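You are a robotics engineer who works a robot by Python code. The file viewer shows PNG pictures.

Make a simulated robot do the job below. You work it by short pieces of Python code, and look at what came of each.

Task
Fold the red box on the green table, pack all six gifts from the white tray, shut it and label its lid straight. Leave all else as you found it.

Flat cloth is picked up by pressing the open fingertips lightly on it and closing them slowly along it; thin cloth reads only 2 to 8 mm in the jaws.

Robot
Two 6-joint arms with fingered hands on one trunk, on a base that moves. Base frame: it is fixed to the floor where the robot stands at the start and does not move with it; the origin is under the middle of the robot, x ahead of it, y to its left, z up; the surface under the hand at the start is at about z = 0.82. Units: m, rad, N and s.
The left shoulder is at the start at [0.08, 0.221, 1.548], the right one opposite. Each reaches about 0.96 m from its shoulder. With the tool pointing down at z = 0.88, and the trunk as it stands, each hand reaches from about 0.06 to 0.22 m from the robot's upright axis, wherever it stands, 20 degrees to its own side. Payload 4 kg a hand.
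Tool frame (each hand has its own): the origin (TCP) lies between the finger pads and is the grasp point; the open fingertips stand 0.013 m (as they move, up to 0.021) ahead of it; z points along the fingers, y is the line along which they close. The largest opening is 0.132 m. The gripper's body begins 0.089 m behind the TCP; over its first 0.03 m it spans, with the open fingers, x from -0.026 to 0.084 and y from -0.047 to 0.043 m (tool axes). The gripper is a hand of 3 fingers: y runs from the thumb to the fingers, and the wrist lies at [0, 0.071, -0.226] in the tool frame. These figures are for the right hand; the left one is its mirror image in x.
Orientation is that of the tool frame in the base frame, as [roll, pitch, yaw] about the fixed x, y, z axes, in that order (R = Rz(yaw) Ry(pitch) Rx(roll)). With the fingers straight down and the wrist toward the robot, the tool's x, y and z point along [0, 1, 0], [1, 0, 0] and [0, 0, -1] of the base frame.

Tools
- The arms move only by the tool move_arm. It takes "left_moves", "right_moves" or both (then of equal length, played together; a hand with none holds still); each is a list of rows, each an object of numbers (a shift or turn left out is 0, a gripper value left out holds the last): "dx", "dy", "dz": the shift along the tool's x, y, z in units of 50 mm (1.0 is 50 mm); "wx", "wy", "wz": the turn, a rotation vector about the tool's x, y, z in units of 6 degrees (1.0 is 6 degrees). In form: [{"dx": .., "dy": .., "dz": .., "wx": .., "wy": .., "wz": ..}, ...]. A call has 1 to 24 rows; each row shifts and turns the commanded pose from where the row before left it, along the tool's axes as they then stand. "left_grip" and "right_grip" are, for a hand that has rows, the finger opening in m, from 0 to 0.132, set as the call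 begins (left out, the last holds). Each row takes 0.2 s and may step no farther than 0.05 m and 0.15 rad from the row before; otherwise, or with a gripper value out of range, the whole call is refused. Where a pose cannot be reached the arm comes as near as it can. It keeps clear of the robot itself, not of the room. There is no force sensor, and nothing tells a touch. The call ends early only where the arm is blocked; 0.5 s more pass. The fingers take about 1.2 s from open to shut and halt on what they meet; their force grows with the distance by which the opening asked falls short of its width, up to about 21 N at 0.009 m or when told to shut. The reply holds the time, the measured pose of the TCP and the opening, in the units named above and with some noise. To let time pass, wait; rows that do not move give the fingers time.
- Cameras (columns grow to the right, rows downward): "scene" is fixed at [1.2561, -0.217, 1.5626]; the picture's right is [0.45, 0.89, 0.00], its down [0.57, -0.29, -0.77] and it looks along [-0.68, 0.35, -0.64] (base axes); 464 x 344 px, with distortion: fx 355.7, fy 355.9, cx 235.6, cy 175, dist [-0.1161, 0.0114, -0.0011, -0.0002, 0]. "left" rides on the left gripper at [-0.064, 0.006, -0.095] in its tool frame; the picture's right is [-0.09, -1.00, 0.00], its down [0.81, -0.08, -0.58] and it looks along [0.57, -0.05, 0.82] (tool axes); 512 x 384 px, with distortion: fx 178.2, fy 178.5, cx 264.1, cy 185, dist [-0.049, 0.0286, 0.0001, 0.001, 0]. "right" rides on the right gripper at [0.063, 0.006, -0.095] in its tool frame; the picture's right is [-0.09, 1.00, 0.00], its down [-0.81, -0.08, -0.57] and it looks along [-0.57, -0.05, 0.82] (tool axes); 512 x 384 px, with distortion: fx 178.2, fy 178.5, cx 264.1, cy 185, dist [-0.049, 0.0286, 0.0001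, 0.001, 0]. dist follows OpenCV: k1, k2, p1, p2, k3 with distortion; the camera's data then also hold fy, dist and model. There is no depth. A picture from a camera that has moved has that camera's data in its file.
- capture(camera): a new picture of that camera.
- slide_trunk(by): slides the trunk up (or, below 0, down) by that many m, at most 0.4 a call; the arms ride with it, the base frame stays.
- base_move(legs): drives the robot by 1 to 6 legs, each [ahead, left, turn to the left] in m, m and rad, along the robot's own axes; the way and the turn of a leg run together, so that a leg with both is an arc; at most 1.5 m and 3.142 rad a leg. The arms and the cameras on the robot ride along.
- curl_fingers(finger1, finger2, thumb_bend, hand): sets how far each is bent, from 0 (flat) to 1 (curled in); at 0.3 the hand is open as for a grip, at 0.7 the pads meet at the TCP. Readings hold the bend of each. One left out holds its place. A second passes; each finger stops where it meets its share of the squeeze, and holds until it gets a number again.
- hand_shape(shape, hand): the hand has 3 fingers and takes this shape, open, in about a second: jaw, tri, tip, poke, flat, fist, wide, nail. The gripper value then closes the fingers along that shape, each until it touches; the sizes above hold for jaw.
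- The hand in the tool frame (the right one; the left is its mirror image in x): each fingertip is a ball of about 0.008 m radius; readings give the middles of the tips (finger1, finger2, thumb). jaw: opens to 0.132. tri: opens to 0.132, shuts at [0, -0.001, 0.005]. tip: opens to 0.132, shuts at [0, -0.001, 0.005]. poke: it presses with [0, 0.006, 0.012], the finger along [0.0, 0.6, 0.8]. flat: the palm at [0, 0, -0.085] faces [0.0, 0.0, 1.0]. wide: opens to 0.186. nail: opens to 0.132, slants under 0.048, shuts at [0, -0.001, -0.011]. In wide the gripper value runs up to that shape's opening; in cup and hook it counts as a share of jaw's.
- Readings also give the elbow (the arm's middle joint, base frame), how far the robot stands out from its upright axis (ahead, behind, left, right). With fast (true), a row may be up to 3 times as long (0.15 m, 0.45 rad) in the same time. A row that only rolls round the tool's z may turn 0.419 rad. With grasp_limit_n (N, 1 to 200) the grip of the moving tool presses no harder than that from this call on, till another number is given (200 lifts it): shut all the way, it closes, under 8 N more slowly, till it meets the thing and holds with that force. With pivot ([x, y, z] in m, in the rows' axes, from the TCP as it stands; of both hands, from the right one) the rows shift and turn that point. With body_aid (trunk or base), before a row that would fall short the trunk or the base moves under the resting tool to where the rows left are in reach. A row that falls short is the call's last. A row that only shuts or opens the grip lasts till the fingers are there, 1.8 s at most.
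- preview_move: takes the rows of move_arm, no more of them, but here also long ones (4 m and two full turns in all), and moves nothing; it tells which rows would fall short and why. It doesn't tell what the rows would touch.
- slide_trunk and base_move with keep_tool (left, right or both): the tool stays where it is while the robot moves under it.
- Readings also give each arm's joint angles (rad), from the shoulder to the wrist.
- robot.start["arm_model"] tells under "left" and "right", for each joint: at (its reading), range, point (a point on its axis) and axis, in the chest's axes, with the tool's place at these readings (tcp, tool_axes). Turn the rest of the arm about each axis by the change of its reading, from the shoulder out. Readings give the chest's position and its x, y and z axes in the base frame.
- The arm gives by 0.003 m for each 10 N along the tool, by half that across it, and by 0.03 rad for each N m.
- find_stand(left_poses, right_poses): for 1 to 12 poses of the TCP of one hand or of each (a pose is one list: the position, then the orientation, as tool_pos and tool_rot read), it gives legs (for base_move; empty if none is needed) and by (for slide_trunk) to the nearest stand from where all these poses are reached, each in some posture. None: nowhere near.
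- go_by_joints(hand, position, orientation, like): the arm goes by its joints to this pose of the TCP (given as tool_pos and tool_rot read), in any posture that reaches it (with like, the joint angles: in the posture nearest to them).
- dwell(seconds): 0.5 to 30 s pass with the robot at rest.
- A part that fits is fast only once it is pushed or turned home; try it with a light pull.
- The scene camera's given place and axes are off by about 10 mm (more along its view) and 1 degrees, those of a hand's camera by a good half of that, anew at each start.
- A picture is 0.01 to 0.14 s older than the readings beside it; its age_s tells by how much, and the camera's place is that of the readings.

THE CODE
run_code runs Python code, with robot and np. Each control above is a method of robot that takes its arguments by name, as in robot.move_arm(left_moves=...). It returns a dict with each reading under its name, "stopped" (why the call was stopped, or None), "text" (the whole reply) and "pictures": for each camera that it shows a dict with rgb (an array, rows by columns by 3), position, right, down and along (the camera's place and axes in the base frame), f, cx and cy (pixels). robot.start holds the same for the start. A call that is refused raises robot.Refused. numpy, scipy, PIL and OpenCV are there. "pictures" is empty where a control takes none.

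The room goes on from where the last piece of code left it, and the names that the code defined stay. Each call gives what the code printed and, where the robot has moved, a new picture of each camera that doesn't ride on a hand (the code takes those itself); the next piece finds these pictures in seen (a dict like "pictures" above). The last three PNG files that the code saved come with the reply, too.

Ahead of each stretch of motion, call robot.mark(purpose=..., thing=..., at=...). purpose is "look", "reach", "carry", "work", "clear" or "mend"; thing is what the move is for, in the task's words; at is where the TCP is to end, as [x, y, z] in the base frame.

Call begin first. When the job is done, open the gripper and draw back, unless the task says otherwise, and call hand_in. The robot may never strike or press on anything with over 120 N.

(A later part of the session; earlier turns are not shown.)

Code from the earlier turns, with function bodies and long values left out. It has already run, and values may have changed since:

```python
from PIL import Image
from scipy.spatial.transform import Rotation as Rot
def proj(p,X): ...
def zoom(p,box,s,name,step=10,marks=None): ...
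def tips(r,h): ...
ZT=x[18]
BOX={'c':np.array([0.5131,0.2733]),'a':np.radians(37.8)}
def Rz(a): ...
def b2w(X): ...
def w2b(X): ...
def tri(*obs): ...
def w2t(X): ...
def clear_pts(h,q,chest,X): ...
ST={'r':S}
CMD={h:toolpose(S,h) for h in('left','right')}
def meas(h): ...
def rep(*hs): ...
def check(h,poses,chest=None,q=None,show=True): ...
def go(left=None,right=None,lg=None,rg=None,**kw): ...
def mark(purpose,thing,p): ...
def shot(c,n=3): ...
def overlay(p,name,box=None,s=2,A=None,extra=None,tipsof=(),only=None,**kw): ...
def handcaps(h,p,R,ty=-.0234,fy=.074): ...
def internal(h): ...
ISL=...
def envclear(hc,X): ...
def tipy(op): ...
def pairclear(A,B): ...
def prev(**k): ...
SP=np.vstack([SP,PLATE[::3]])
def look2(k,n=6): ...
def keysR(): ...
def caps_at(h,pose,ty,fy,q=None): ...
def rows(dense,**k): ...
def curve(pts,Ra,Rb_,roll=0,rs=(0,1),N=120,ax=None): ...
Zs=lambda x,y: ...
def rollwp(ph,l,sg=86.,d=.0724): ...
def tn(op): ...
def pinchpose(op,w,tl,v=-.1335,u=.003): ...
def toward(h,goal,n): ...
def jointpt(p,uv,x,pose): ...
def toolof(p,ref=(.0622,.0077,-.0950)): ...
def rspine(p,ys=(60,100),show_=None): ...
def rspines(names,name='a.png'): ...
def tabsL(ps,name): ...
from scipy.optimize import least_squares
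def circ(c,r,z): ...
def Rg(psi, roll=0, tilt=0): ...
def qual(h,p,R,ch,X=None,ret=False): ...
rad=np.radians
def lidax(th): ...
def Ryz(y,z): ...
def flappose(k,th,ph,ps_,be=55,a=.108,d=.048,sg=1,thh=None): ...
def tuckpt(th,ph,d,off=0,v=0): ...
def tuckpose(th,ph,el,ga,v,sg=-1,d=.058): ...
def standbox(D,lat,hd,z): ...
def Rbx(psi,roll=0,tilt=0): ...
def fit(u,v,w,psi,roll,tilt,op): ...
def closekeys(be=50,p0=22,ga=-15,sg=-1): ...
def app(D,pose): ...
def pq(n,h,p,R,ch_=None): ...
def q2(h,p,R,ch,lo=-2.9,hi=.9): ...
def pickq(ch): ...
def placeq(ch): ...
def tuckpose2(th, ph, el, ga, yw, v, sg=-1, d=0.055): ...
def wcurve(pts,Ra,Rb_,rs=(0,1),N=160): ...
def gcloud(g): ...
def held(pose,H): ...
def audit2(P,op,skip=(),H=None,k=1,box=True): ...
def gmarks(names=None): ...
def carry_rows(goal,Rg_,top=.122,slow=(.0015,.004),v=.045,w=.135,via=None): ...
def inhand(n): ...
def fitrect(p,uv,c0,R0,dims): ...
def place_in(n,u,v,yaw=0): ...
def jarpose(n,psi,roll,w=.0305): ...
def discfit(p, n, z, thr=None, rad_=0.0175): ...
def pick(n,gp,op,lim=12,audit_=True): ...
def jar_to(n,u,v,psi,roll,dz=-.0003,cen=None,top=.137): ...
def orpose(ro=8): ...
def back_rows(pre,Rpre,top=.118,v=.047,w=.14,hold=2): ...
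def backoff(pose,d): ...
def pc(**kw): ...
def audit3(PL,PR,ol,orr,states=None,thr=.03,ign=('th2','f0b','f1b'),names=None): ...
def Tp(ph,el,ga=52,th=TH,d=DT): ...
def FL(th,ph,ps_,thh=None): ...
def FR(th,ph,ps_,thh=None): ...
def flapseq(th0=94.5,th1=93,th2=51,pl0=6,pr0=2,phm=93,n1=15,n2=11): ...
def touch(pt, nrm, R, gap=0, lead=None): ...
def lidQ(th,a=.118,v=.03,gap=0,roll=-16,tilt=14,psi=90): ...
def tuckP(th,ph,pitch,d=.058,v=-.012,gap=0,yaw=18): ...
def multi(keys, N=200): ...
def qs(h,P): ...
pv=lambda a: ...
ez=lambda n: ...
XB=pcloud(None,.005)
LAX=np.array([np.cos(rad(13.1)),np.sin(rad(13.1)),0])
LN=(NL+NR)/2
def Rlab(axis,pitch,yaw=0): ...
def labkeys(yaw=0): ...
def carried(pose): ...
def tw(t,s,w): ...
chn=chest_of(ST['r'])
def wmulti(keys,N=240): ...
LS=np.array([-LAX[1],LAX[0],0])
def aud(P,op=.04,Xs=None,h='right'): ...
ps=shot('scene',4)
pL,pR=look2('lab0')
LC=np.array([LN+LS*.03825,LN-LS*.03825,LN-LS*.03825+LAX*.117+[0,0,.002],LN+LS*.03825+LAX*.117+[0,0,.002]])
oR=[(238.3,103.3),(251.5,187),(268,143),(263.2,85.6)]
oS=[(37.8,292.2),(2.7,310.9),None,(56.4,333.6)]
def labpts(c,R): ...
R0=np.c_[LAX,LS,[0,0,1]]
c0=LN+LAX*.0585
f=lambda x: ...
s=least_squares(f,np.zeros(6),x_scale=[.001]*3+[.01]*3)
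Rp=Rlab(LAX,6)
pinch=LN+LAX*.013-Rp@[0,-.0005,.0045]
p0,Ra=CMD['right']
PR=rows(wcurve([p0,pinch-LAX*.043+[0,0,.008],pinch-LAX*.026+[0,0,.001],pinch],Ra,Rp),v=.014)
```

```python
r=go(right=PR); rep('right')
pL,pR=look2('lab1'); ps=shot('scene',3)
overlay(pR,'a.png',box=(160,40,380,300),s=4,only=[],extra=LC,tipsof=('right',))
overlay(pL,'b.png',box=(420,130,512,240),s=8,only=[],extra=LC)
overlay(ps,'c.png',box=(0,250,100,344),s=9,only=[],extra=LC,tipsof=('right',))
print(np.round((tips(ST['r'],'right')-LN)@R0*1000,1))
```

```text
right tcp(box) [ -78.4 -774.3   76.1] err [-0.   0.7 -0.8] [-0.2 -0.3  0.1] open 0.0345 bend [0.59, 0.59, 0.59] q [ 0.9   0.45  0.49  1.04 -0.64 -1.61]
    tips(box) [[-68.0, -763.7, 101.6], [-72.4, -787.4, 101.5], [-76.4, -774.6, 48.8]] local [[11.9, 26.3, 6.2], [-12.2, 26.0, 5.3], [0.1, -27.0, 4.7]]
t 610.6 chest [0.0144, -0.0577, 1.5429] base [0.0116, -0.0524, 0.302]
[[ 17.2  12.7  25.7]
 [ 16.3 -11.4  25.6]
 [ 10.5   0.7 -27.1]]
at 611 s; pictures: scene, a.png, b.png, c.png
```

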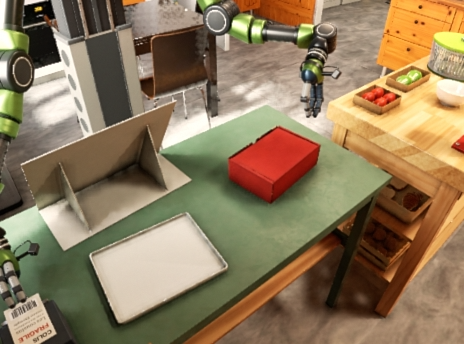

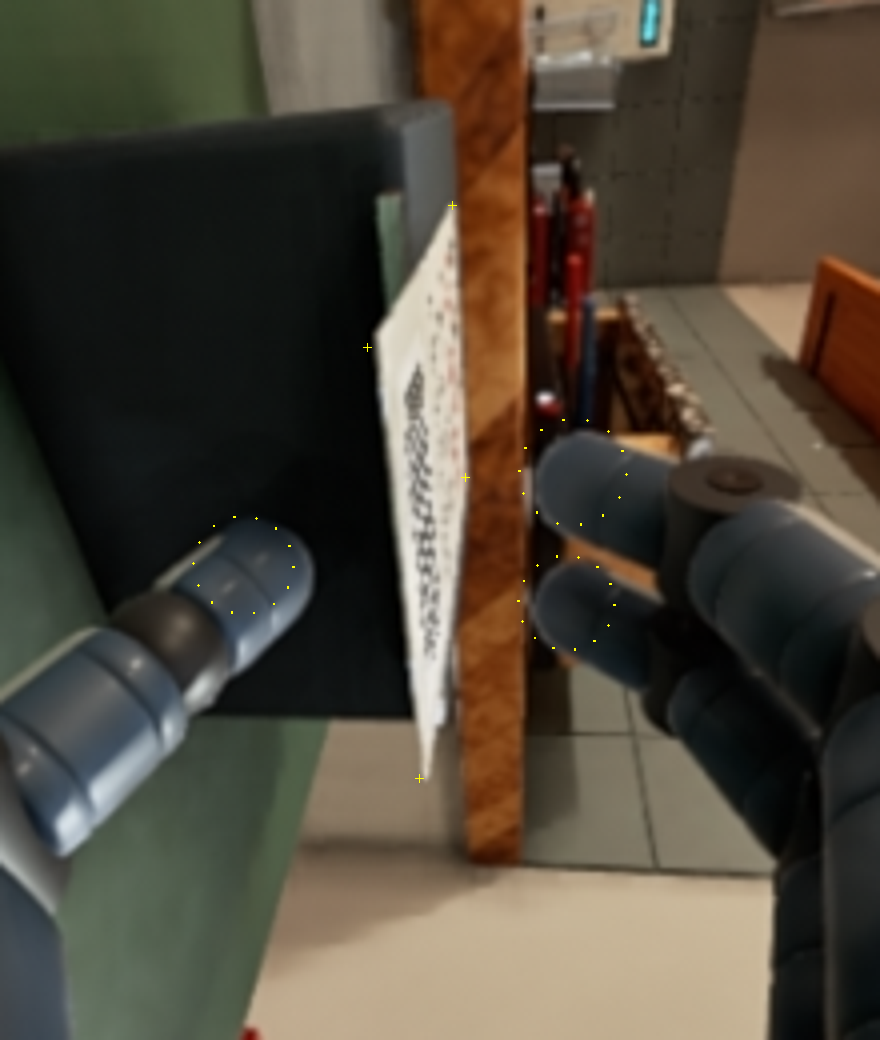

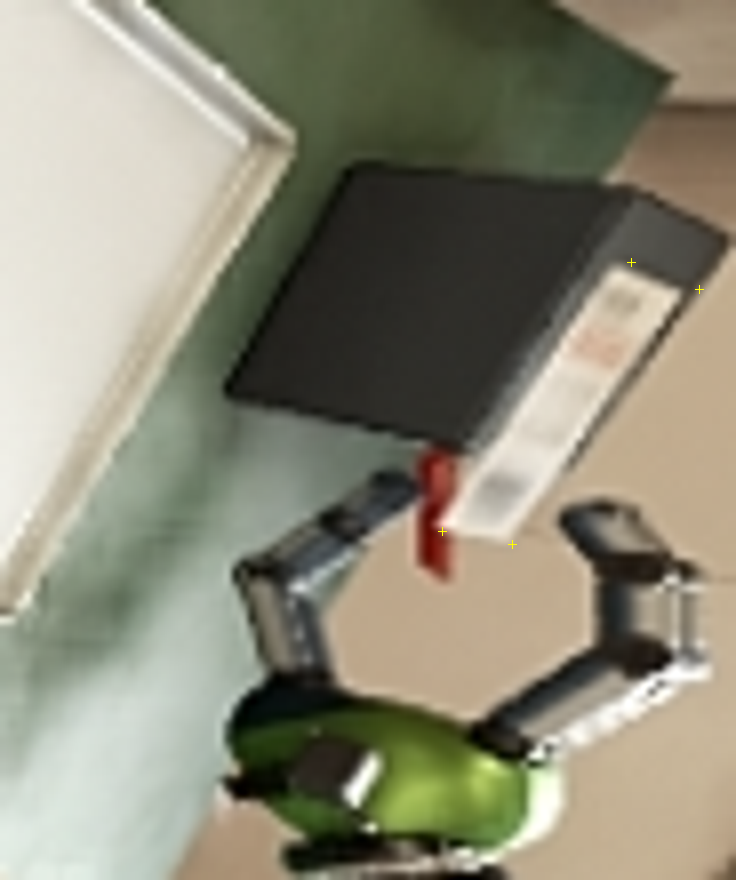

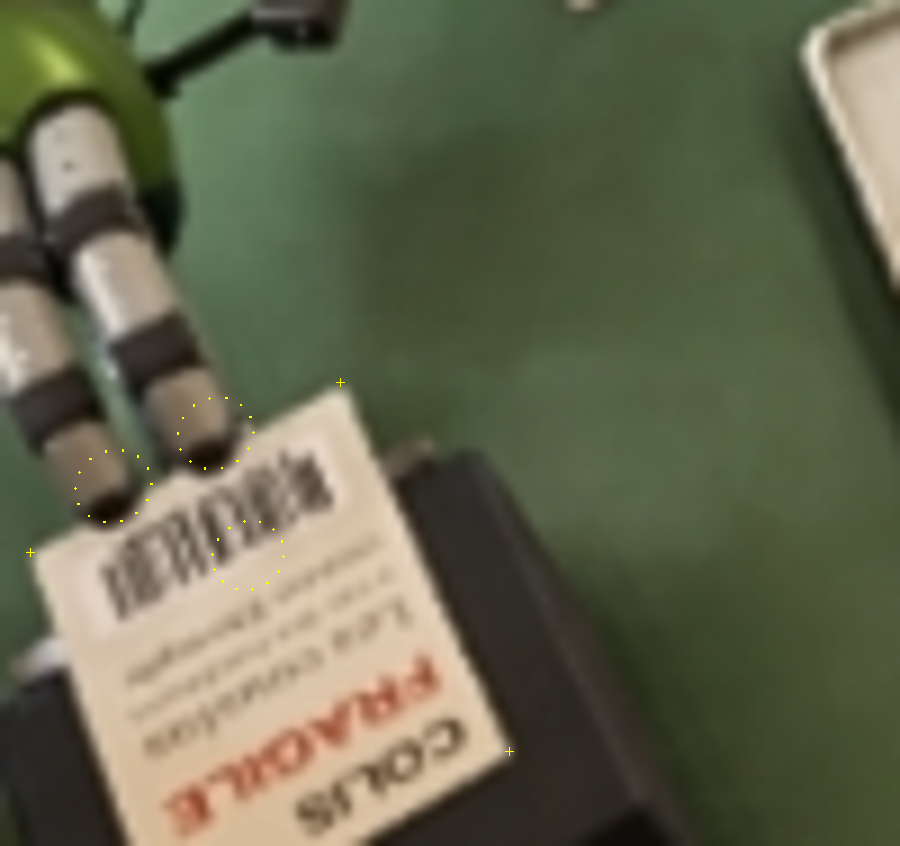

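```python
r=go(right=[CMD['right']],rg=0.0,grasp_limit_n=12); rep('right')
pL,pR=look2('lab2'); ps=shot('scene',3)
overlay(pR,'a.png',box=(160,40,380,300),s=4,only=[],extra=LC)
overlay(pL,'b.png',box=(420,130,512,240),s=8,only=[],extra=LC)
overlay(ps,'c.png',box=(0,250,100,344),s=9,only=[],extra=LC,tipsof=('right',))
print(np.round((tips(ST['r'],'right')-LN)@R0*1000,1))
```

```text
right tcp(box) [ -77.8 -774.9   78.2] err [0.6 0.1 1.3] [-0.2 -0.3  0. ] open 0.0001 bend [0.71, 0.71, 0.72] q [ 0.9   0.45  0.49  1.04 -0.64 -1.61]
    tips(box) [[-71.0, -763.6, 83.9], [-74.4, -787.2, 83.9], [-75.6, -775.0, 70.0]] local [[12.1, 6.2, 4.5], [-11.7, 6.1, 4.5], [0.2, -7.9, 3.0]]
t 612.7 chest [0.0158, -0.0566, 1.5431] base [0.0116, -0.0524, 0.302]
[[ 14.3  12.3   8. ]
 [ 14.3 -11.5   8. ]
 [ 11.4   0.4  -5.9]]
at 613 s; pictures: scene, a.png, b.png, c.png
```

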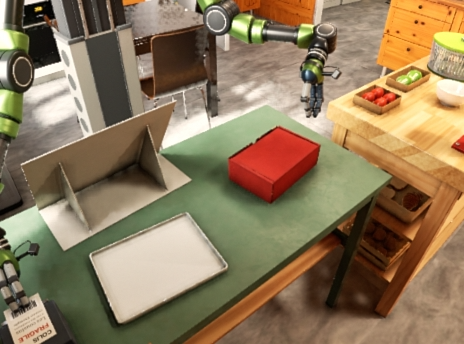

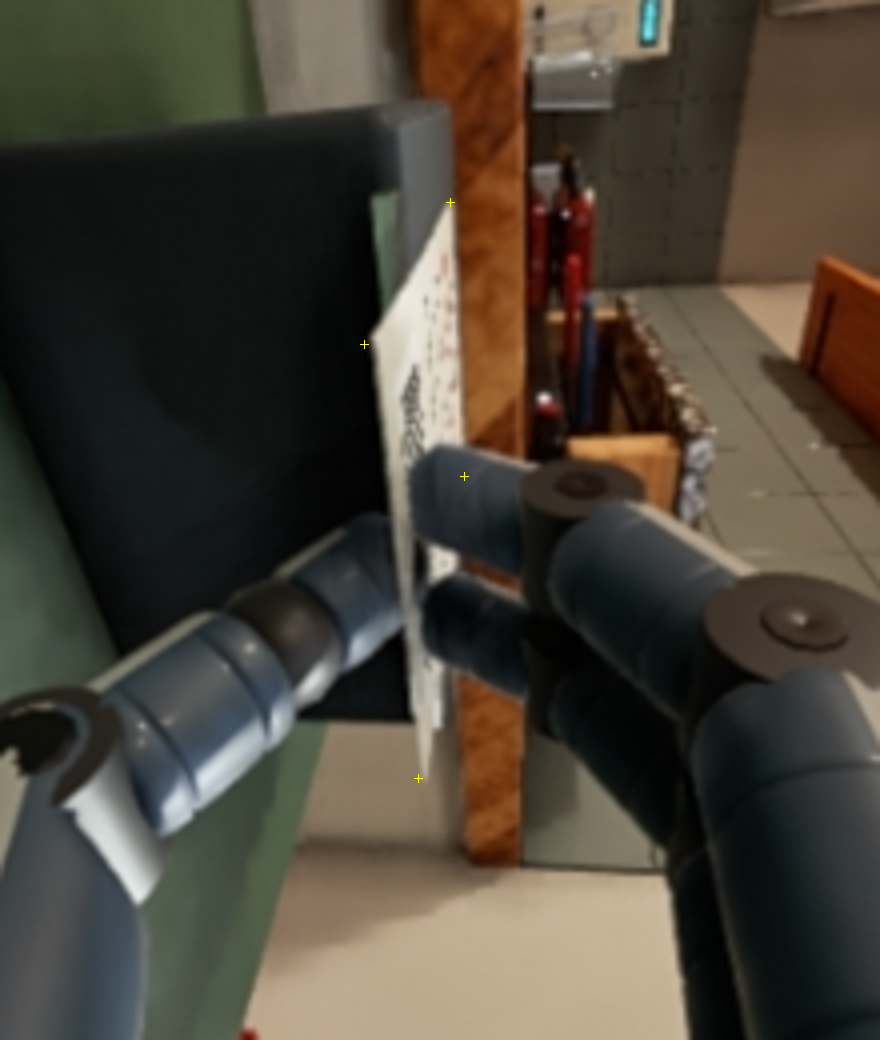

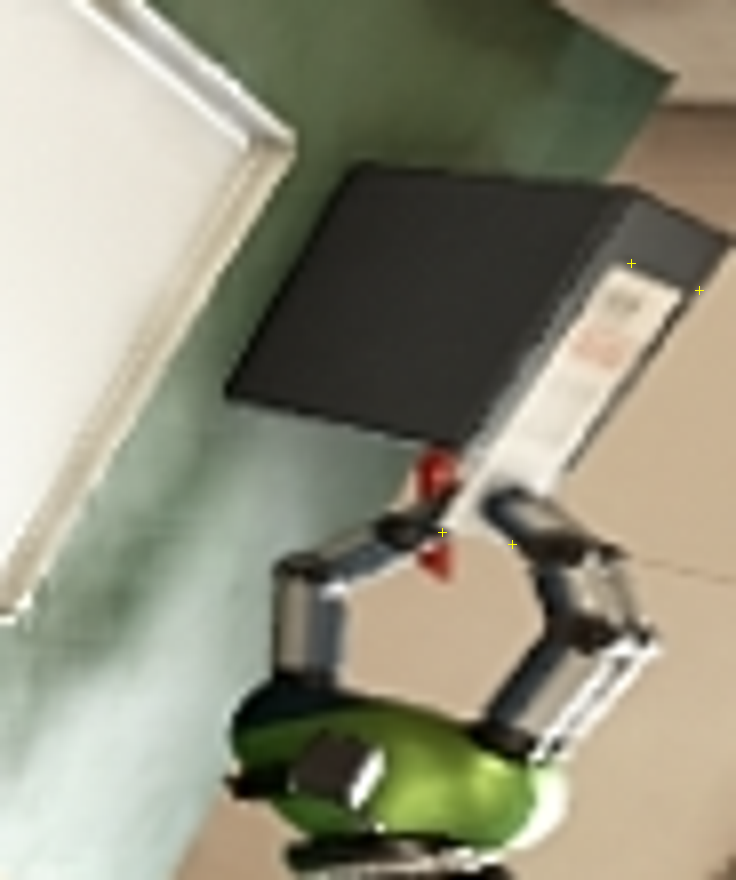

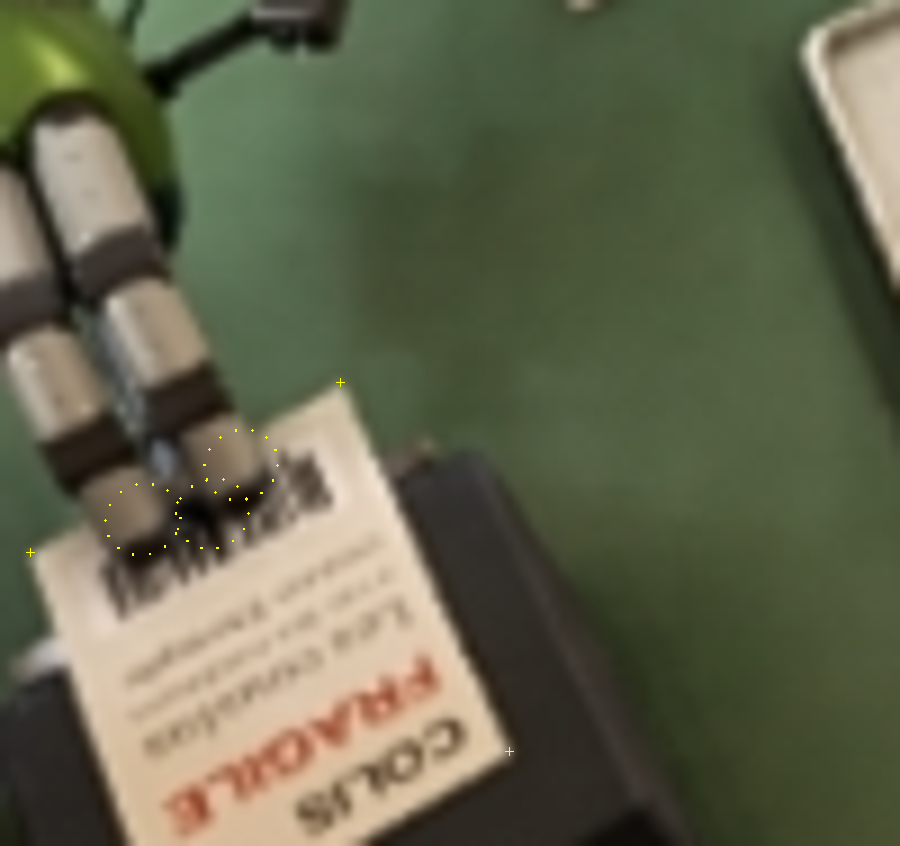

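```python
UAX=Rz(BOX['a'])@np.array([1.,0,0])
mark('carry','label',b2w((-.045,0,.126)))
p0,Ra=CMD['right']
PR=rows(wcurve([p0,p0-LAX*.004+[0,0,.014],p0-LAX*.008+[0,0,.034]],Ra,Ra),v=.008)
check('right',PR); r=go(right=PR); rep('right')
pL,pR=look2('lab3'); ps=shot('scene',3)
overlay(pR,'a.png',box=(130,40,380,300),s=4,only=[],extra=LC)
overlay(pL,'b.png',box=(420,130,512,240),s=8,only=[],extra=LC)
overlay(ps,'c.png',box=(0,250,100,344),s=9,only=[],extra=LC,tipsof=('right',))
```

```text
right 6 rows: ik err 0.0000 margin 0.52 max step 0.08 stand clear 0.039 (row 0) min|q6| 0.66 end q [ 0.91  0.3   0.86  0.83 -0.78 -1.34]
right tcp(box) [ -87.8 -773.4  111. ] err [-1.5  0.4  0.1] [-0.1 -0.2 -0. ] open 0.0001 bend [0.71, 0.71, 0.72] q [ 0.92  0.3   0.86  0.84 -0.78 -1.35]
    tips(box) [[-81.1, -762.0, 115.3], [-84.0, -786.1, 116.5], [-85.1, -773.4, 103.6]] local [[12.2, 4.8, 4.5], [-12.0, 6.0, 5.1], [0.4, -7.1, 3.4]]
t 614.4 chest [0.0142, -0.0565, 1.5434] base [0.0116, -0.0524, 0.302]
at 614 s; pictures: scene, a.png, b.png, c.png
```

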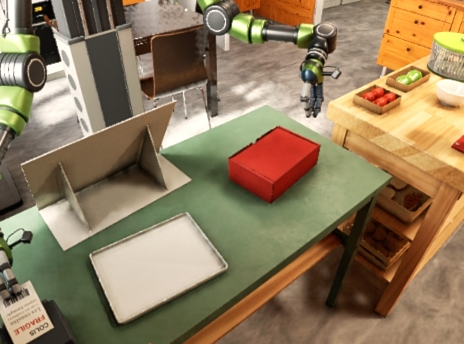

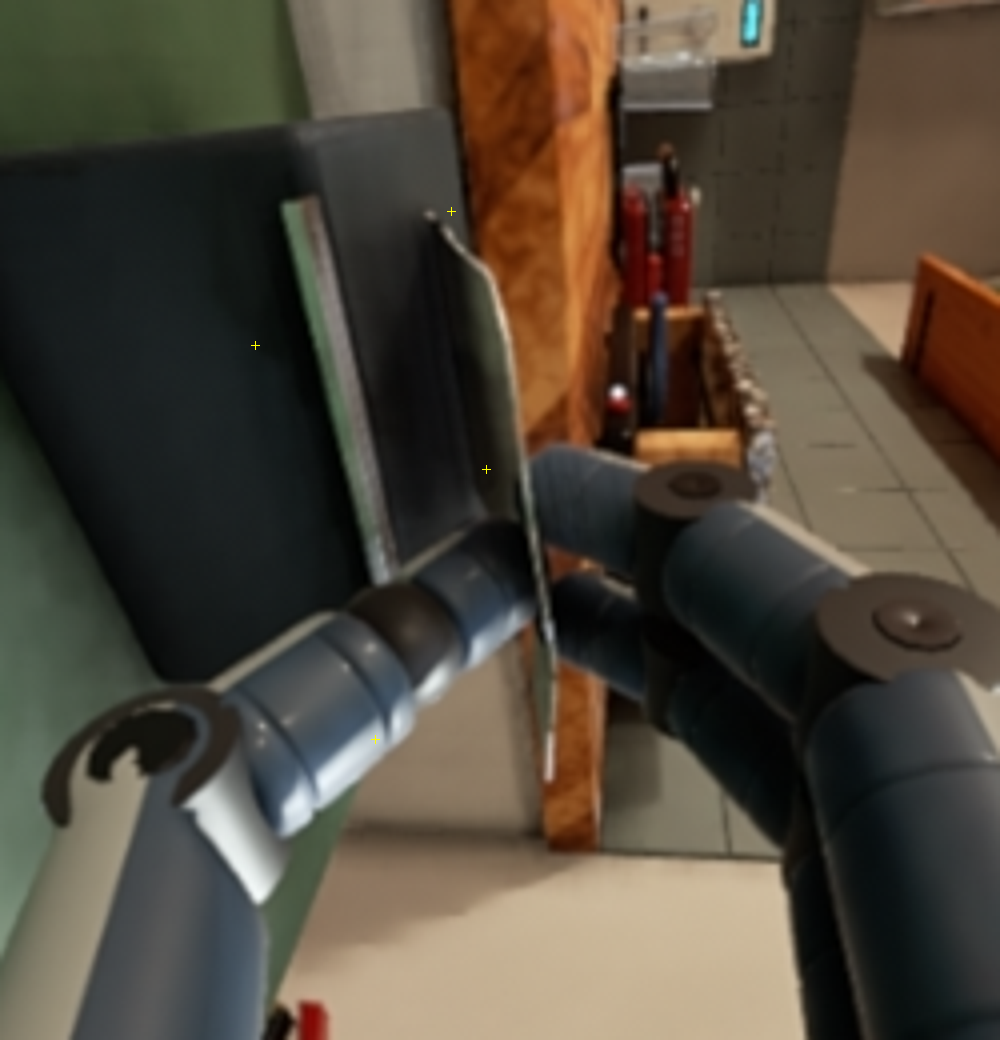

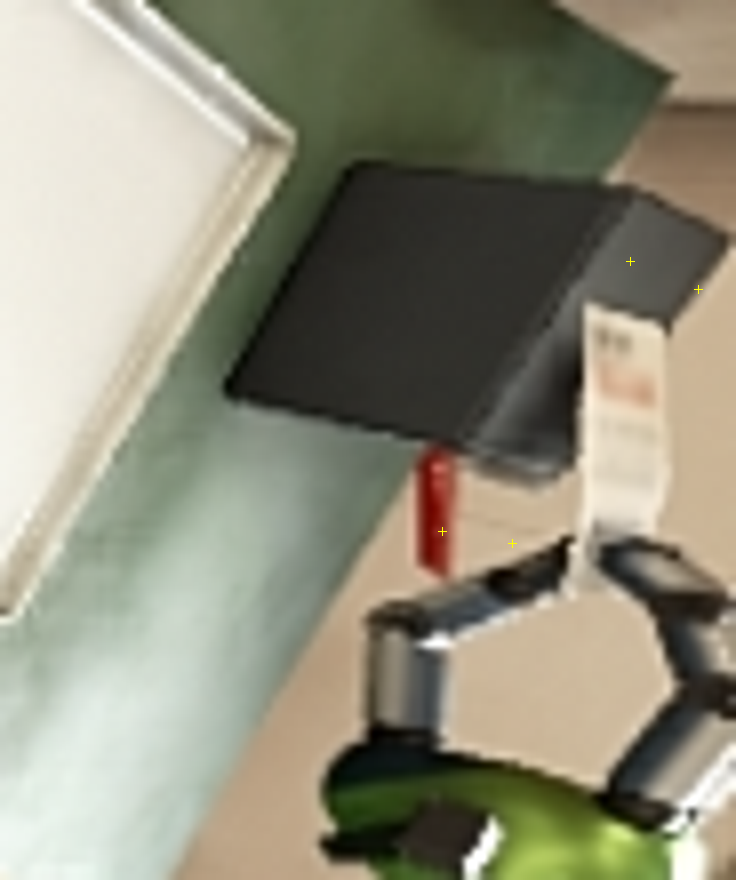

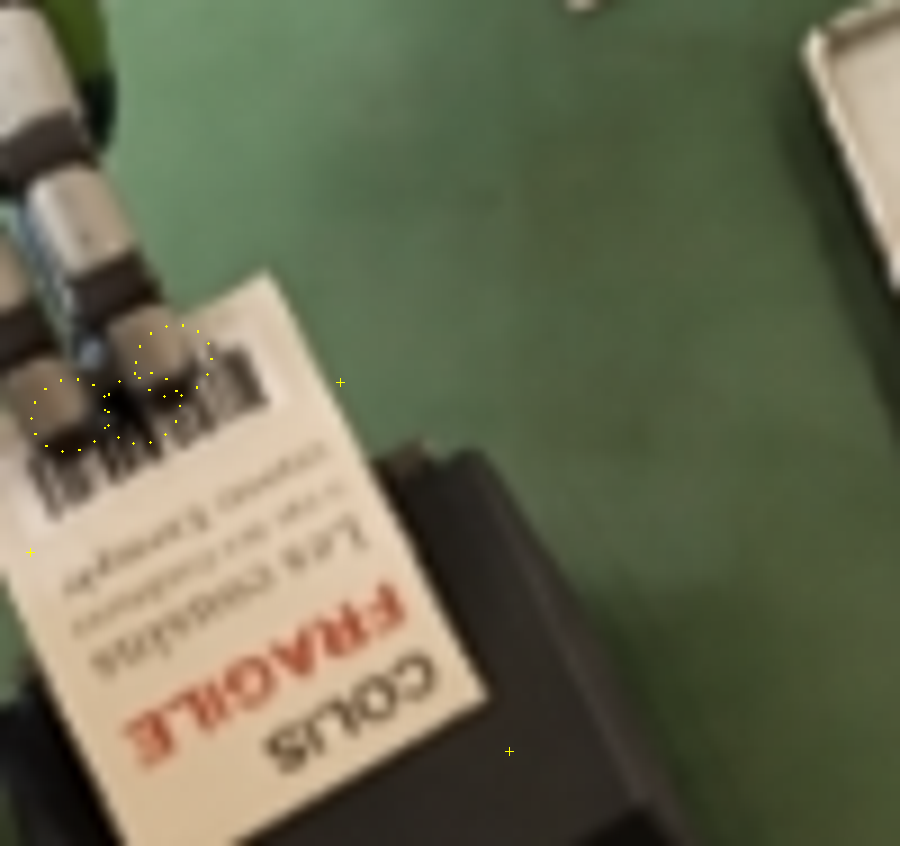

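```python
ABV=(b2w((-.05,0,.185)),Rlab(UAX,16))
keys=[CMD['right'],(tw(.605,-.595,.205),Rlab(LAX,17,1)),(tw(.635,-.45,.275),Rlab(LAX,23,0)),(tw(.625,-.15,.283),Rlab(LAX,23,3)),(tw(.575,.06,.262),Rlab(LAX,21,6)),ABV]
DEN=wmulti(keys); PC=rows(DEN,v=.036,w=.12)
print(np.round([w2t(p)*1000-[0,0,ZT*1000] for p,R in PC]).astype(int).tolist())
check('right',PC); aud(PC,0); print([round(float(clear_pts('right',q,chn,SP)),3) for q in qs('right',PC)]); prev(right=PC)
audit3(None,PC,.004,.0,thr=.08)
```

```text
[[610, -605, 126], [607, -603, 156], [606, -599, 190], [607, -585, 221], [614, -557, 241], [622, -527, 256], [629, -495, 267], [634, -461, 274], [636, -427, 276], [637, -392, 278], [637, -358, 279], [637, -323, 280], [637, -288, 281], [635, -254, 282], [633, -219, 283], [630, -184, 283], [625, -150, 283], [619, -116, 282], [612, -82, 281], [604, -48, 278], [596, -15, 274], [587, 18, 270], [578, 51, 264], [568, 83, 254], [557, 111, 237], [546, 136, 216], [536, 156, 196], [531, 166, 185]]
right 28 rows: ik err 0.0000 margin 0.52 max step 0.19 stand clear 0.040 (row 20) min|q6| 0.85 end q [-0.96  0.27  1.24 -0.49 -1.16  1.01]
{'stand': (0.05, 'fore', 0), 'prn': (0.047, 'th2', 0), 'lbl': (0.026, 'th2', 0), 'box': (0.066, 'th1', 27), 'tbl': (0.146, 'th1', 27), 'elb': (0.228, 14)}
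[0.05, 0.058, 0.067, 0.073, 0.055, 0.044, 0.044, 0.053, 0.057, 0.06, 0.062, 0.063, 0.064, 0.064, 0.064, 0.062, 0.06, 0.056, 0.05, 0.043, 0.04, 0.049, 0.067, 0.088, 0.11, 0.121, 0.127, 0.131]
every row is in reach
right 
{'Rbox': (0.066, 'th1', 27), 'pair': (0.07, 'fore', 'wrist', 27), 'Rstand': (0.05, 'fore', 0)}
at 614 s; pictures: scene
```

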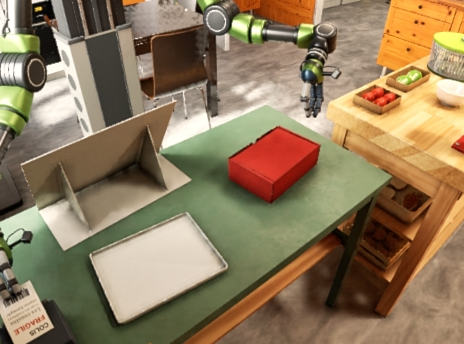

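```python
i=int(np.argmin([abs(w2t(p)[1]-.125) for p,R in DEN])); print(np.round(w2t(DEN[i][0]),3))
PC=rows(DEN[:i+1],v=.038,w=.12,n=24)
pp=np.array([CMD['right'][0]]+[p for p,R in PC]); print(np.linalg.norm(np.diff(pp,axis=0),axis=1).max())
check('right',PC); r=go(right=PC); rep()
pL,pR=look2('lab4'); ps=shot('scene',4)
Image.fromarray(pR['rgb']).resize((1024,768),Image.BICUBIC).save('a.png')
overlay(pL,'b.png',s=2,only=['lid'])
overlay(ps,'c.png',box=(190,60,340,220),s=6,only=['lid'],tipsof=('right','left'))
```

```text
[0.55  0.126 1.044]
0.03819698716963585
right 24 rows: ik err 0.0000 margin 0.52 max step 0.21 stand clear 0.040 (row 18) min|q6| 0.86 end q [-0.88  0.21  1.46 -0.41 -1.3   0.85]
left tcp(box) [ 40.7 105.9 190.4] err [ 0.7  0.1 -0.7] [-0.   0.1 -0.1] open 0.0041 bend [0.69, 0.68, 0.69] q [ 0.43  0.38  1.23  1.12 -1.68  1.27]
    tips(box) [[53.8, 115.0, 184.7], [31.4, 112.3, 177.7], [41.9, 93.6, 191.5]] local [[-12.1, 10.5, 5.5], [11.5, 10.8, 6.4], [0.0, -11.8, 3.7]]
right tcp(box) [-39.6 -42.7 225.2] err [-2.8 -0.7  0.1] [-0.1 -0.2 -0.1] open 0.0001 bend [0.71, 0.71, 0.71] q [-0.88  0.2   1.48 -0.41 -1.31  0.86]
    tips(box) [[-33.6, -30.6, 228.3], [-34.3, -54.9, 227.9], [-38.6, -42.3, 217.4]] local [[12.2, 4.8, 4.5], [-12.1, 4.3, 4.4], [0.4, -7.1, 3.4]]
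t 619.7 chest [0.0147, -0.0538, 1.5433] base [0.0116, -0.0524, 0.302]
at 620 s; pictures: scene, a.png, b.png, c.png
```

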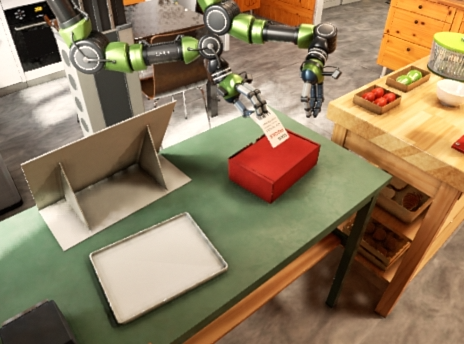

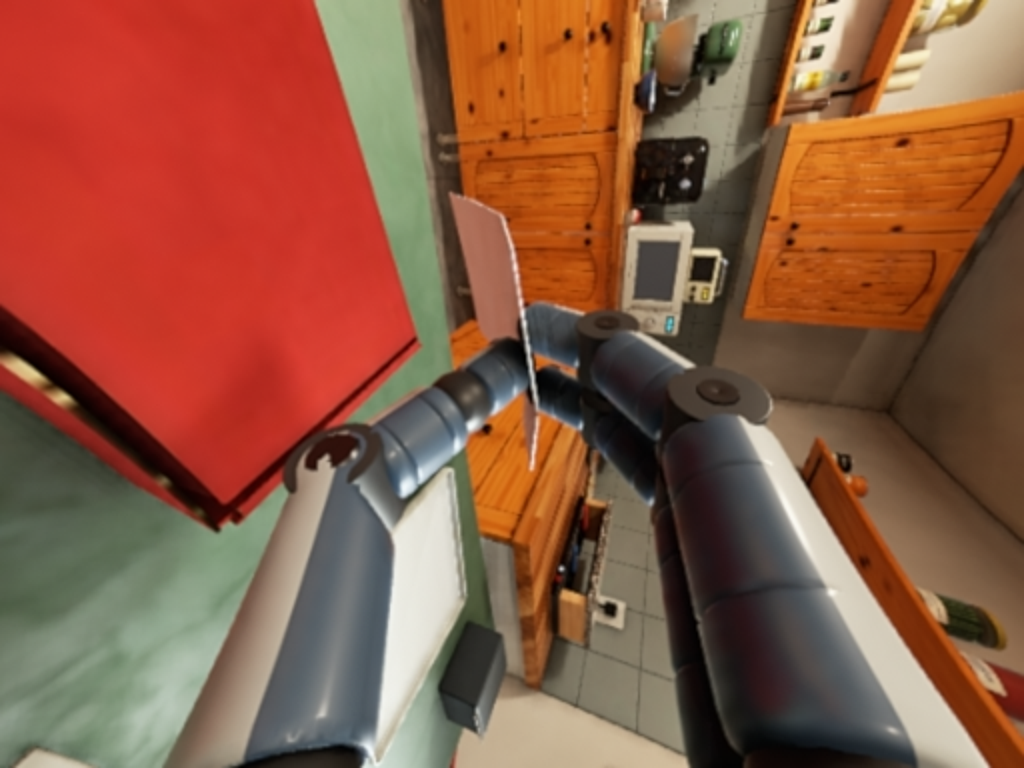

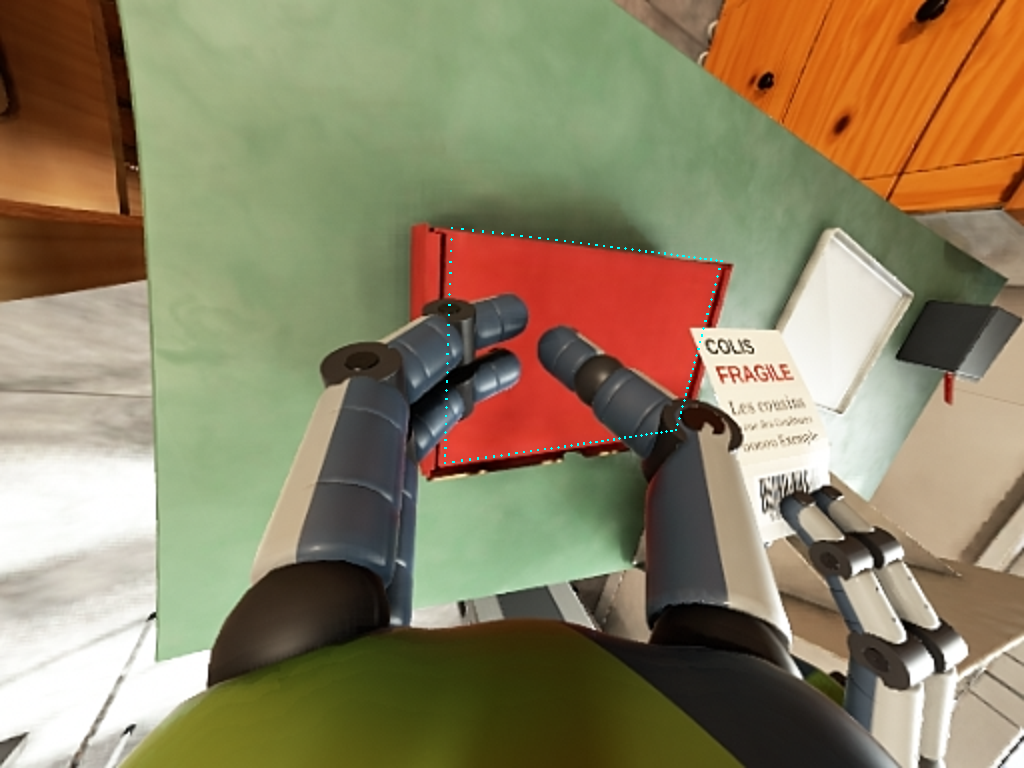

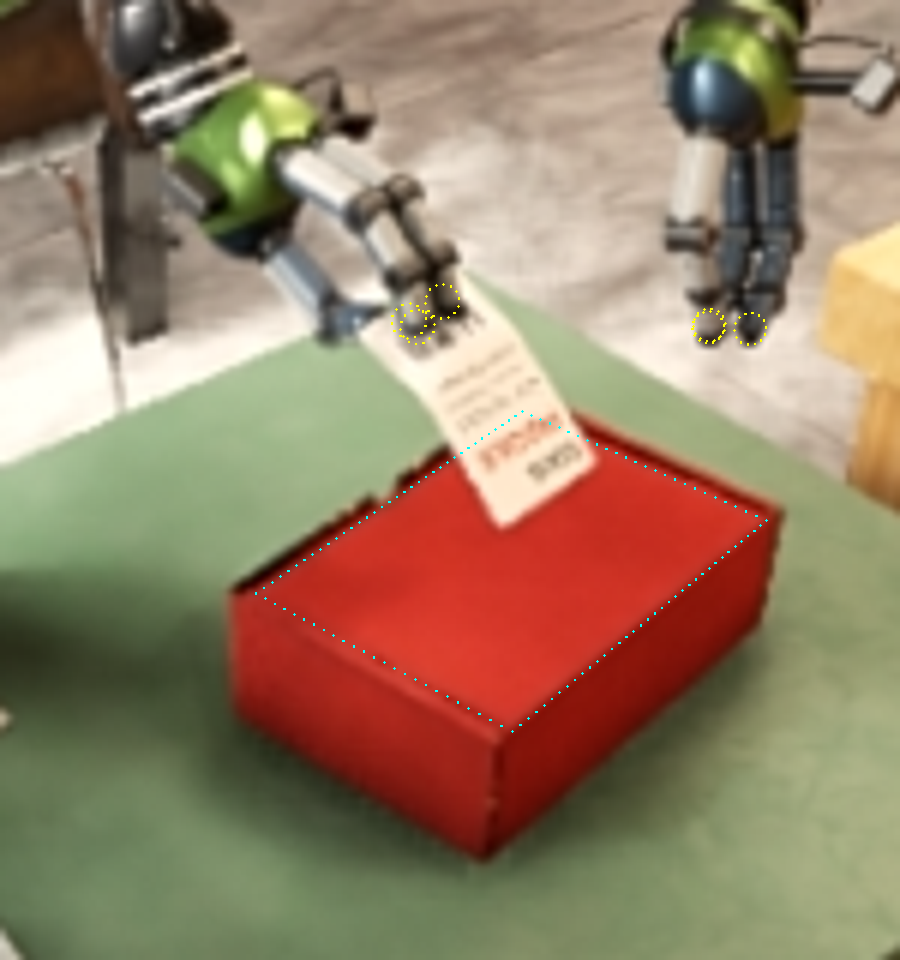

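```python
zoom(pR,(205,85,295,245),6,'a.png')
zoom(pL,(335,150,435,285),7,'b.png')
zoom(ps,(240,95,300,155),15,'c.png')
```

```text
at 620 s; pictures: a.png, b.png, c.png
```

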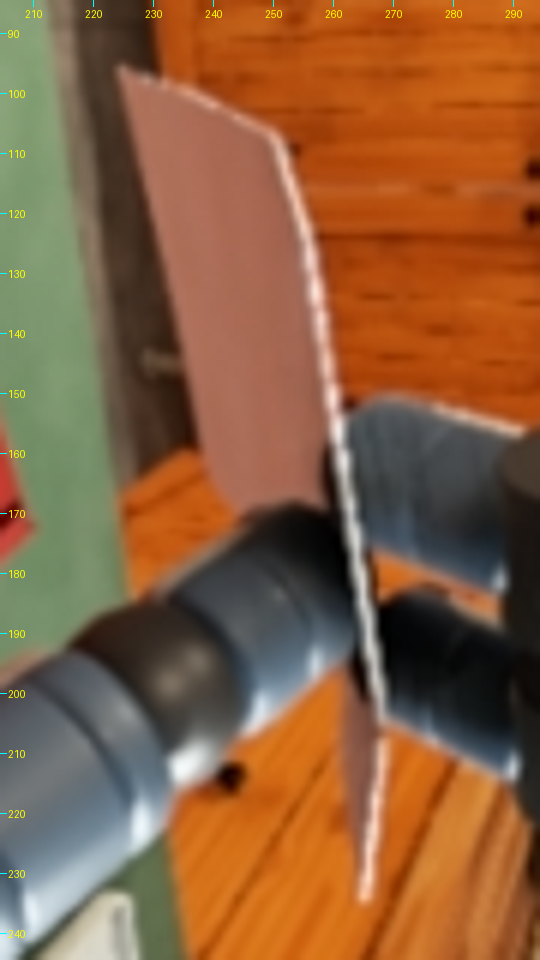

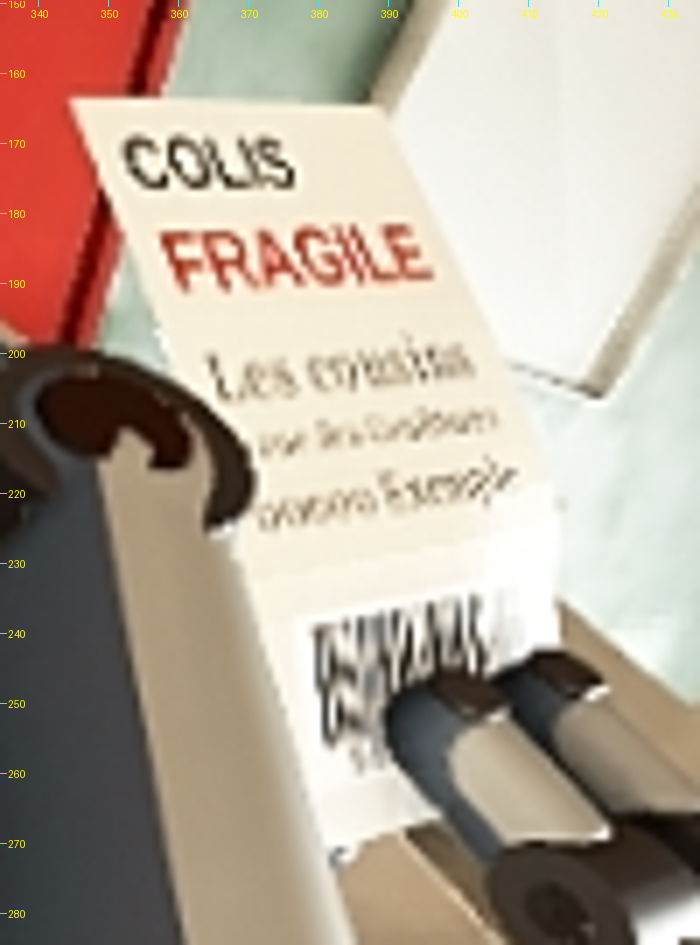

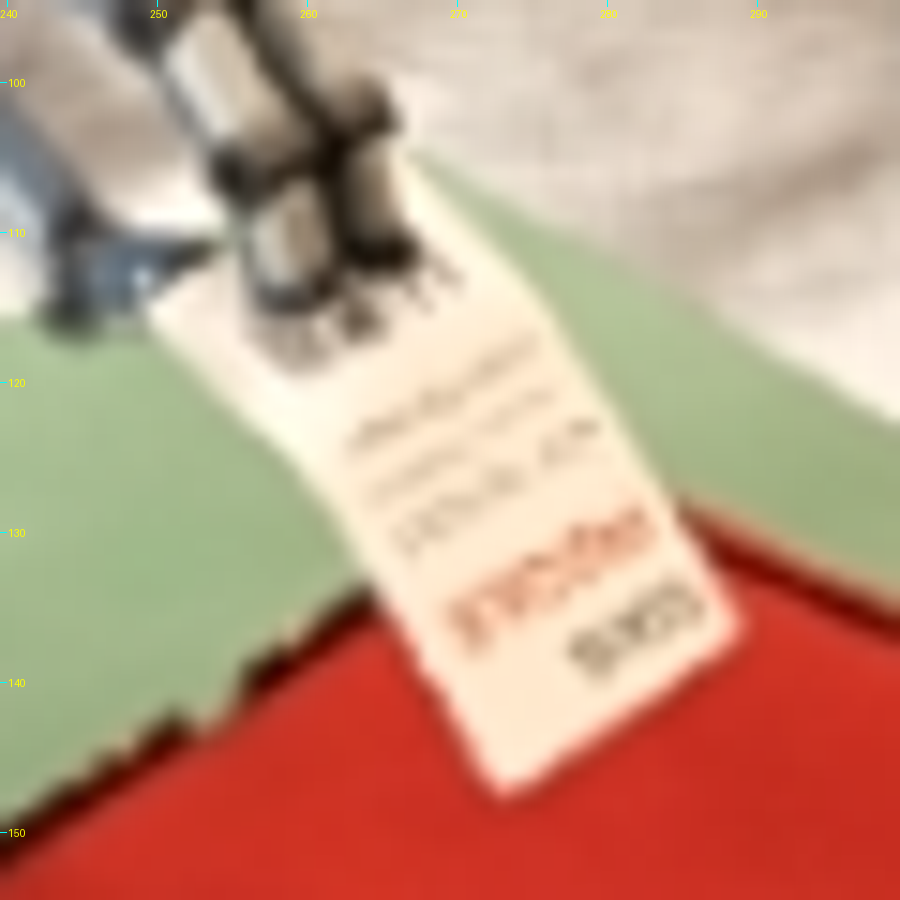

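```python
O={'FL':[(pR,(224,95.5)),(pL,(344.3,163.3)),(ps,(289.3,136.3))],'FR':[(pL,(389.3,164.6)),(ps,(273,148))],'NR':[(pR,(265.3,234.5)),(ps,(249,115.3))],
'NL':[(pR,(256,124)),(ps,(265.5,103.5))],'H1L':[(pR,(250.5,107)),(ps,(275.3,113.8))],'H1R':[(pL,(414.3,222)),(ps,(259.5,125.5))]}
p,R=meas('right'); LB={}
for k,o in O.items():
    X,e=tri(*o); LB[k]=X; print(k,'box',np.round(w2b(X)*1000,1),'tool',np.round((X-p)@R*1000,1),e,np.round(proj(pR,X),1))
print('hand z in box',np.round(R[:,2]@Rz(BOX['a']),3),'yaw',np.degrees(np.arctan2(*(R[:,2]@Rz(BOX['a']))[1::-1])))
for a,b in(('FL','FR'),('H1L','H1R'),('NL','NR'),('FL','H1L'),('FR','H1R'),('H1L','NL'),('H1R','NR')):
    d=(LB[a]-LB[b])@Rz(BOX['a']); print(a,b,np.round(d*1000,1),round(np.linalg.norm(d)*1000,1),'yaw',round(np.degrees(np.arctan2(d[1],d[0])),1),'pitch',round(np.degrees(np.arcsin(d[2]/np.linalg.norm(d))),1))
```

```text
FL box [ 44.2  -4.  159.7] tool [ 40.4 -36.   99.4] 0.0016 [224.7  94.7]
FR box [ 44.3 -82.1 161.5] tool [-37.6 -33.8 100.5] 0.0014 [239.7 164.4]
NR box [-47.9 -78.7 225.7] tool [-36.2  -1.9  -7.4] 0.0016 [265.6 232.2]
NL box [-49.5  -0.8 229.3] tool [ 41.6   0.5 -11.6] 0.001 [257.3 122.1]
H1L box [-11.3  -2.4 210.8] tool [40.8 -5.  30.6] 0.0011 [251.5 105.6]
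H1R box [-10.1 -77.7 210.3] tool [-34.4  -4.7  33.4] 0.0023 [262.4 194.9]
hand z in box [ 0.949 -0.02  -0.315] yaw -1.20439480748205
FL FR [-0.1 78.1 -1.8] 78.1 yaw 90.1 pitch -1.3
H1L H1R [-1.2 75.3  0.5] 75.3 yaw 90.9 pitch 0.4
NL NR [-1.6 77.8  3.6] 77.9 yaw 91.2 pitch 2.6
FL H1L [ 55.5  -1.6 -51.1] 75.5 yaw -1.7 pitch -42.6
FR H1R [ 54.4  -4.4 -48.8] 73.2 yaw -4.7 pitch -41.8
H1L NL [ 38.3  -1.6 -18.5] 42.5 yaw -2.3 pitch -25.8
H1R NR [ 37.8   1.  -15.5] 40.9 yaw 1.5 pitch -22.2
at 620 s; pictures: none, as the robot has not moved
```

```python
FU,FW=.061,.0842     # far edge on the lid
def layP(beta,pitch,v=-.002,yaw=0,du=0,dw=0):
    a=rad(pitch+5.6); H1=np.array([FU-.0775*np.cos(rad(beta)),FW+.0775*np.sin(rad(beta))]); P=H1+.0275*np.array([-np.cos(a),np.sin(a)])
    R=Rlab(UAX,pitch,yaw); return b2w((P[0]+du,v,P[1]+dw))-R@[0,-.001,.004],R
for b,pt in((43,20),(33,24),(22,29),(12,34),(4,38),(2,42)):
    P=layP(b,pt); hc=handcaps('right',*P,-.0075,.005)
    print(b,pt,np.round(w2b(P[0])*1000,1),'thumb low',{k:np.round([*w2b(hc[k][0])[[0,2]]*1000,*w2b(hc[k][1])[[0,2]]*1000]).tolist() for k in('th1','th2')},envclear(hc,XB)); pq('','right',*P,chn)
PRf=layP(4,38)
def lidw(u): return .084-.002*(.083-u)/.161
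def pressL(u,v,R,gap=0,op=.004):
    T_=np.array([[-.012,op/2+.0085,.0055],[.012,op/2+.0085,.006],[0,-op/2-.0097,.0037]])@R.T; c=T_[:2].mean(0)
    return b2w((u,v,lidw(u)+.0006+.008+gap))-np.r_[c[:2],T_[:,2].min()],R
for ro,ti,psi in((0,25,90),(0,15,90),(0,5,90),(-8,25,90),(0,25,110),(0,25,70)):
    P=pressL(.04,0,Rbx(psi,ro,ti)); pq((ro,ti,psi),'left',*P,chn)
    A_,_=caps_at('left',P,-tipy(.004),tipy(.004)); B_,_=caps_at('right',PRf,-tipy(.02),tipy(.02)); print('   ',pairclear(A_,B_),envclear(A_,ISL))
```

```text
43 20 [-23.9  -2.  151.2] thumb low {'th1': [-115.0, 150.0, -71.0, 128.0], 'th2': [-71.0, 128.0, -22.0, 143.0]} (0.038, 'th1')
                       [-0.9   0.36  1.05 -0.43 -1.08  0.97] elb 0.260 stand 0.111
33 24 [-31.2  -2.  142.5] thumb low {'th1': [-122.0, 148.0, -79.0, 122.0], 'th2': [-79.0, 122.0, -30.0, 134.0]} (0.03, 'th1')
                       [-0.9   0.36  1.06 -0.36 -1.13  0.93] elb 0.261 stand 0.111
22 29 [-36.5  -2.  131.7] thumb low {'th1': [-126.0, 145.0, -86.0, 116.0], 'th2': [-86.0, 116.0, -36.0, 123.0]} (0.024, 'th1')
                       [-0.89  0.38  1.04 -0.28 -1.18  0.88] elb 0.267 stand 0.110
12 34 [-38.8  -2.  120.9] thumb low {'th1': [-127.0, 142.0, -90.0, 109.0], 'th2': [-90.0, 109.0, -39.0, 112.0]} (0.018, 'th1')
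                       [-0.87  0.41  1.01 -0.21 -1.23  0.84] elb 0.276 stand 0.107
4 38 [-38.8  -2.  111.8] thumb low {'th1': [-125.0, 139.0, -90.0, 104.0], 'th2': [-90.0, 104.0, -40.0, 103.0]} (0.012, 'th1')
                       [-0.85  0.44  0.96 -0.15 -1.25  0.81] elb 0.285 stand 0.105
2 42 [-37.3  -2.  110.6] thumb low {'th1': [-122.0, 144.0, -89.0, 106.0], 'th2': [-89.0, 106.0, -39.0, 102.0]} (0.015, 'th1')
                       [-0.83  0.48  0.92 -0.1  -1.3   0.77] elb 0.296 stand 0.106
(0, 25, 90)            [ 0.22  0.72  0.38  1.12 -1.49  1.08] elb 0.464 stand 0.289
    (0.038, 'f0b', 'f0b') (0.209, 'wrist')
(0, 15, 90)            [ 0.16  0.59  0.69  0.96 -1.47  1.28] elb 0.428 stand 0.259
    (0.027, 'fore', 'wrist') (0.247, 'wrist')
(0, 5, 90)             [ 0.09  0.55  0.81  0.79 -1.44  1.41] elb 0.412 stand 0.244
    (0.01, 'fore', 'wrist') (0.285, 'wrist')
(-8, 25, 90)           [ 0.23  0.51  0.76  1.15 -1.48  1.14] elb 0.406 stand 0.265
    (0.027, 'fore', 'wrist') (0.213, 'wrist')
(0, 25, 110)           [ 0.22  0.42  0.91  1.18 -1.28  1.43] elb 0.378 stand 0.261
    (0.015, 'fore', 'wrist') (0.221, 'wrist')
(0, 25, 70) unreachable
    (0.038, 'th2', 'f1b') (0.23, 'wrist')
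at 620 s; pictures: none, as the robot has not moved
```

```python
PRf=layP(5,36)
for ro,ti,psi in((0,25,90),(-3,25,90),(-5,25,90),(-5,30,90),(-8,30,90),(-3,30,95),(0,30,100),(0,28,95),(-10,32,90)):
    P=pressL(.04,0,Rbx(psi,ro,ti)); pq((ro,ti,psi),'left',*P,chn)
    A_,_=caps_at('left',P,-tipy(.004),tipy(.004)); B_,_=caps_at('right',PRf,-tipy(.02),tipy(.02)); print('   ',pairclear(A_,B_),envclear(A_,ISL),envclear({k:v for k,v in A_.items() if k not in('f0b','f1b')},XB))
E=b2w(np.array([[.061,.038,.092],[.061,-.038,.092],[.004,.038,.145],[.004,-.038,.145]]))
overlay(pL,'a.png',s=2,only=['lid'],extra=E); print(np.round(proj(pL,E)))
```

```text
(0, 25, 90)            [ 0.22  0.72  0.38  1.12 -1.49  1.08] elb 0.464 stand 0.289
    (0.04, 'f0b', 'f0b') (0.209, 'wrist') (0.014, 'th2')
(-3, 25, 90)           [ 0.22  0.61  0.58  1.13 -1.5   1.13] elb 0.437 stand 0.274
    (0.038, 'pack', 'f0a') (0.211, 'wrist') (0.014, 'th2')
(-5, 25, 90)           [ 0.23  0.56  0.66  1.14 -1.49  1.14] elb 0.423 stand 0.269
    (0.035, 'pack', 'f0a') (0.211, 'wrist') (0.015, 'th2')
(-5, 30, 90)           [ 0.25  0.63  0.5   1.21 -1.52  1.04] elb 0.443 stand 0.282
    (0.037, 'pack', 'f0a') (0.193, 'wrist') (0.016, 'th2')
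(-8, 30, 90)           [ 0.26  0.55  0.63  1.23 -1.5   1.06] elb 0.422 stand 0.274
    (0.032, 'pack', 'f0a') (0.194, 'wrist') (0.017, 'th2')
(-3, 30, 95)           [ 0.25  0.58  0.58  1.23 -1.48  1.13] elb 0.430 stand 0.276
    (0.037, 'pack', 'f0a') (0.195, 'wrist') (0.016, 'th2')
(0, 30, 100)           [ 0.25  0.57  0.61  1.25 -1.44  1.2 ] elb 0.426 stand 0.275
    (0.036, 'f0a', 'f0b') (0.195, 'wrist') (0.015, 'th2')
(0, 28, 95)            [ 0.24  0.64  0.49  1.19 -1.48  1.14] elb 0.446 stand 0.281
    (0.038, 'f0b', 'f0b') (0.2, 'wrist') (0.015, 'th2')
(-10, 32, 90)          [ 0.27  0.53  0.64  1.27 -1.5   1.03] elb 0.417 stand 0.275
    (0.03, 'pack', 'f0a') (0.188, 'wrist') (0.017, 'f0a')
[[284. 138.]
 [328. 141.]
 [299. 193.]
 [347. 190.]]
at 620 s; pictures: a.png
```

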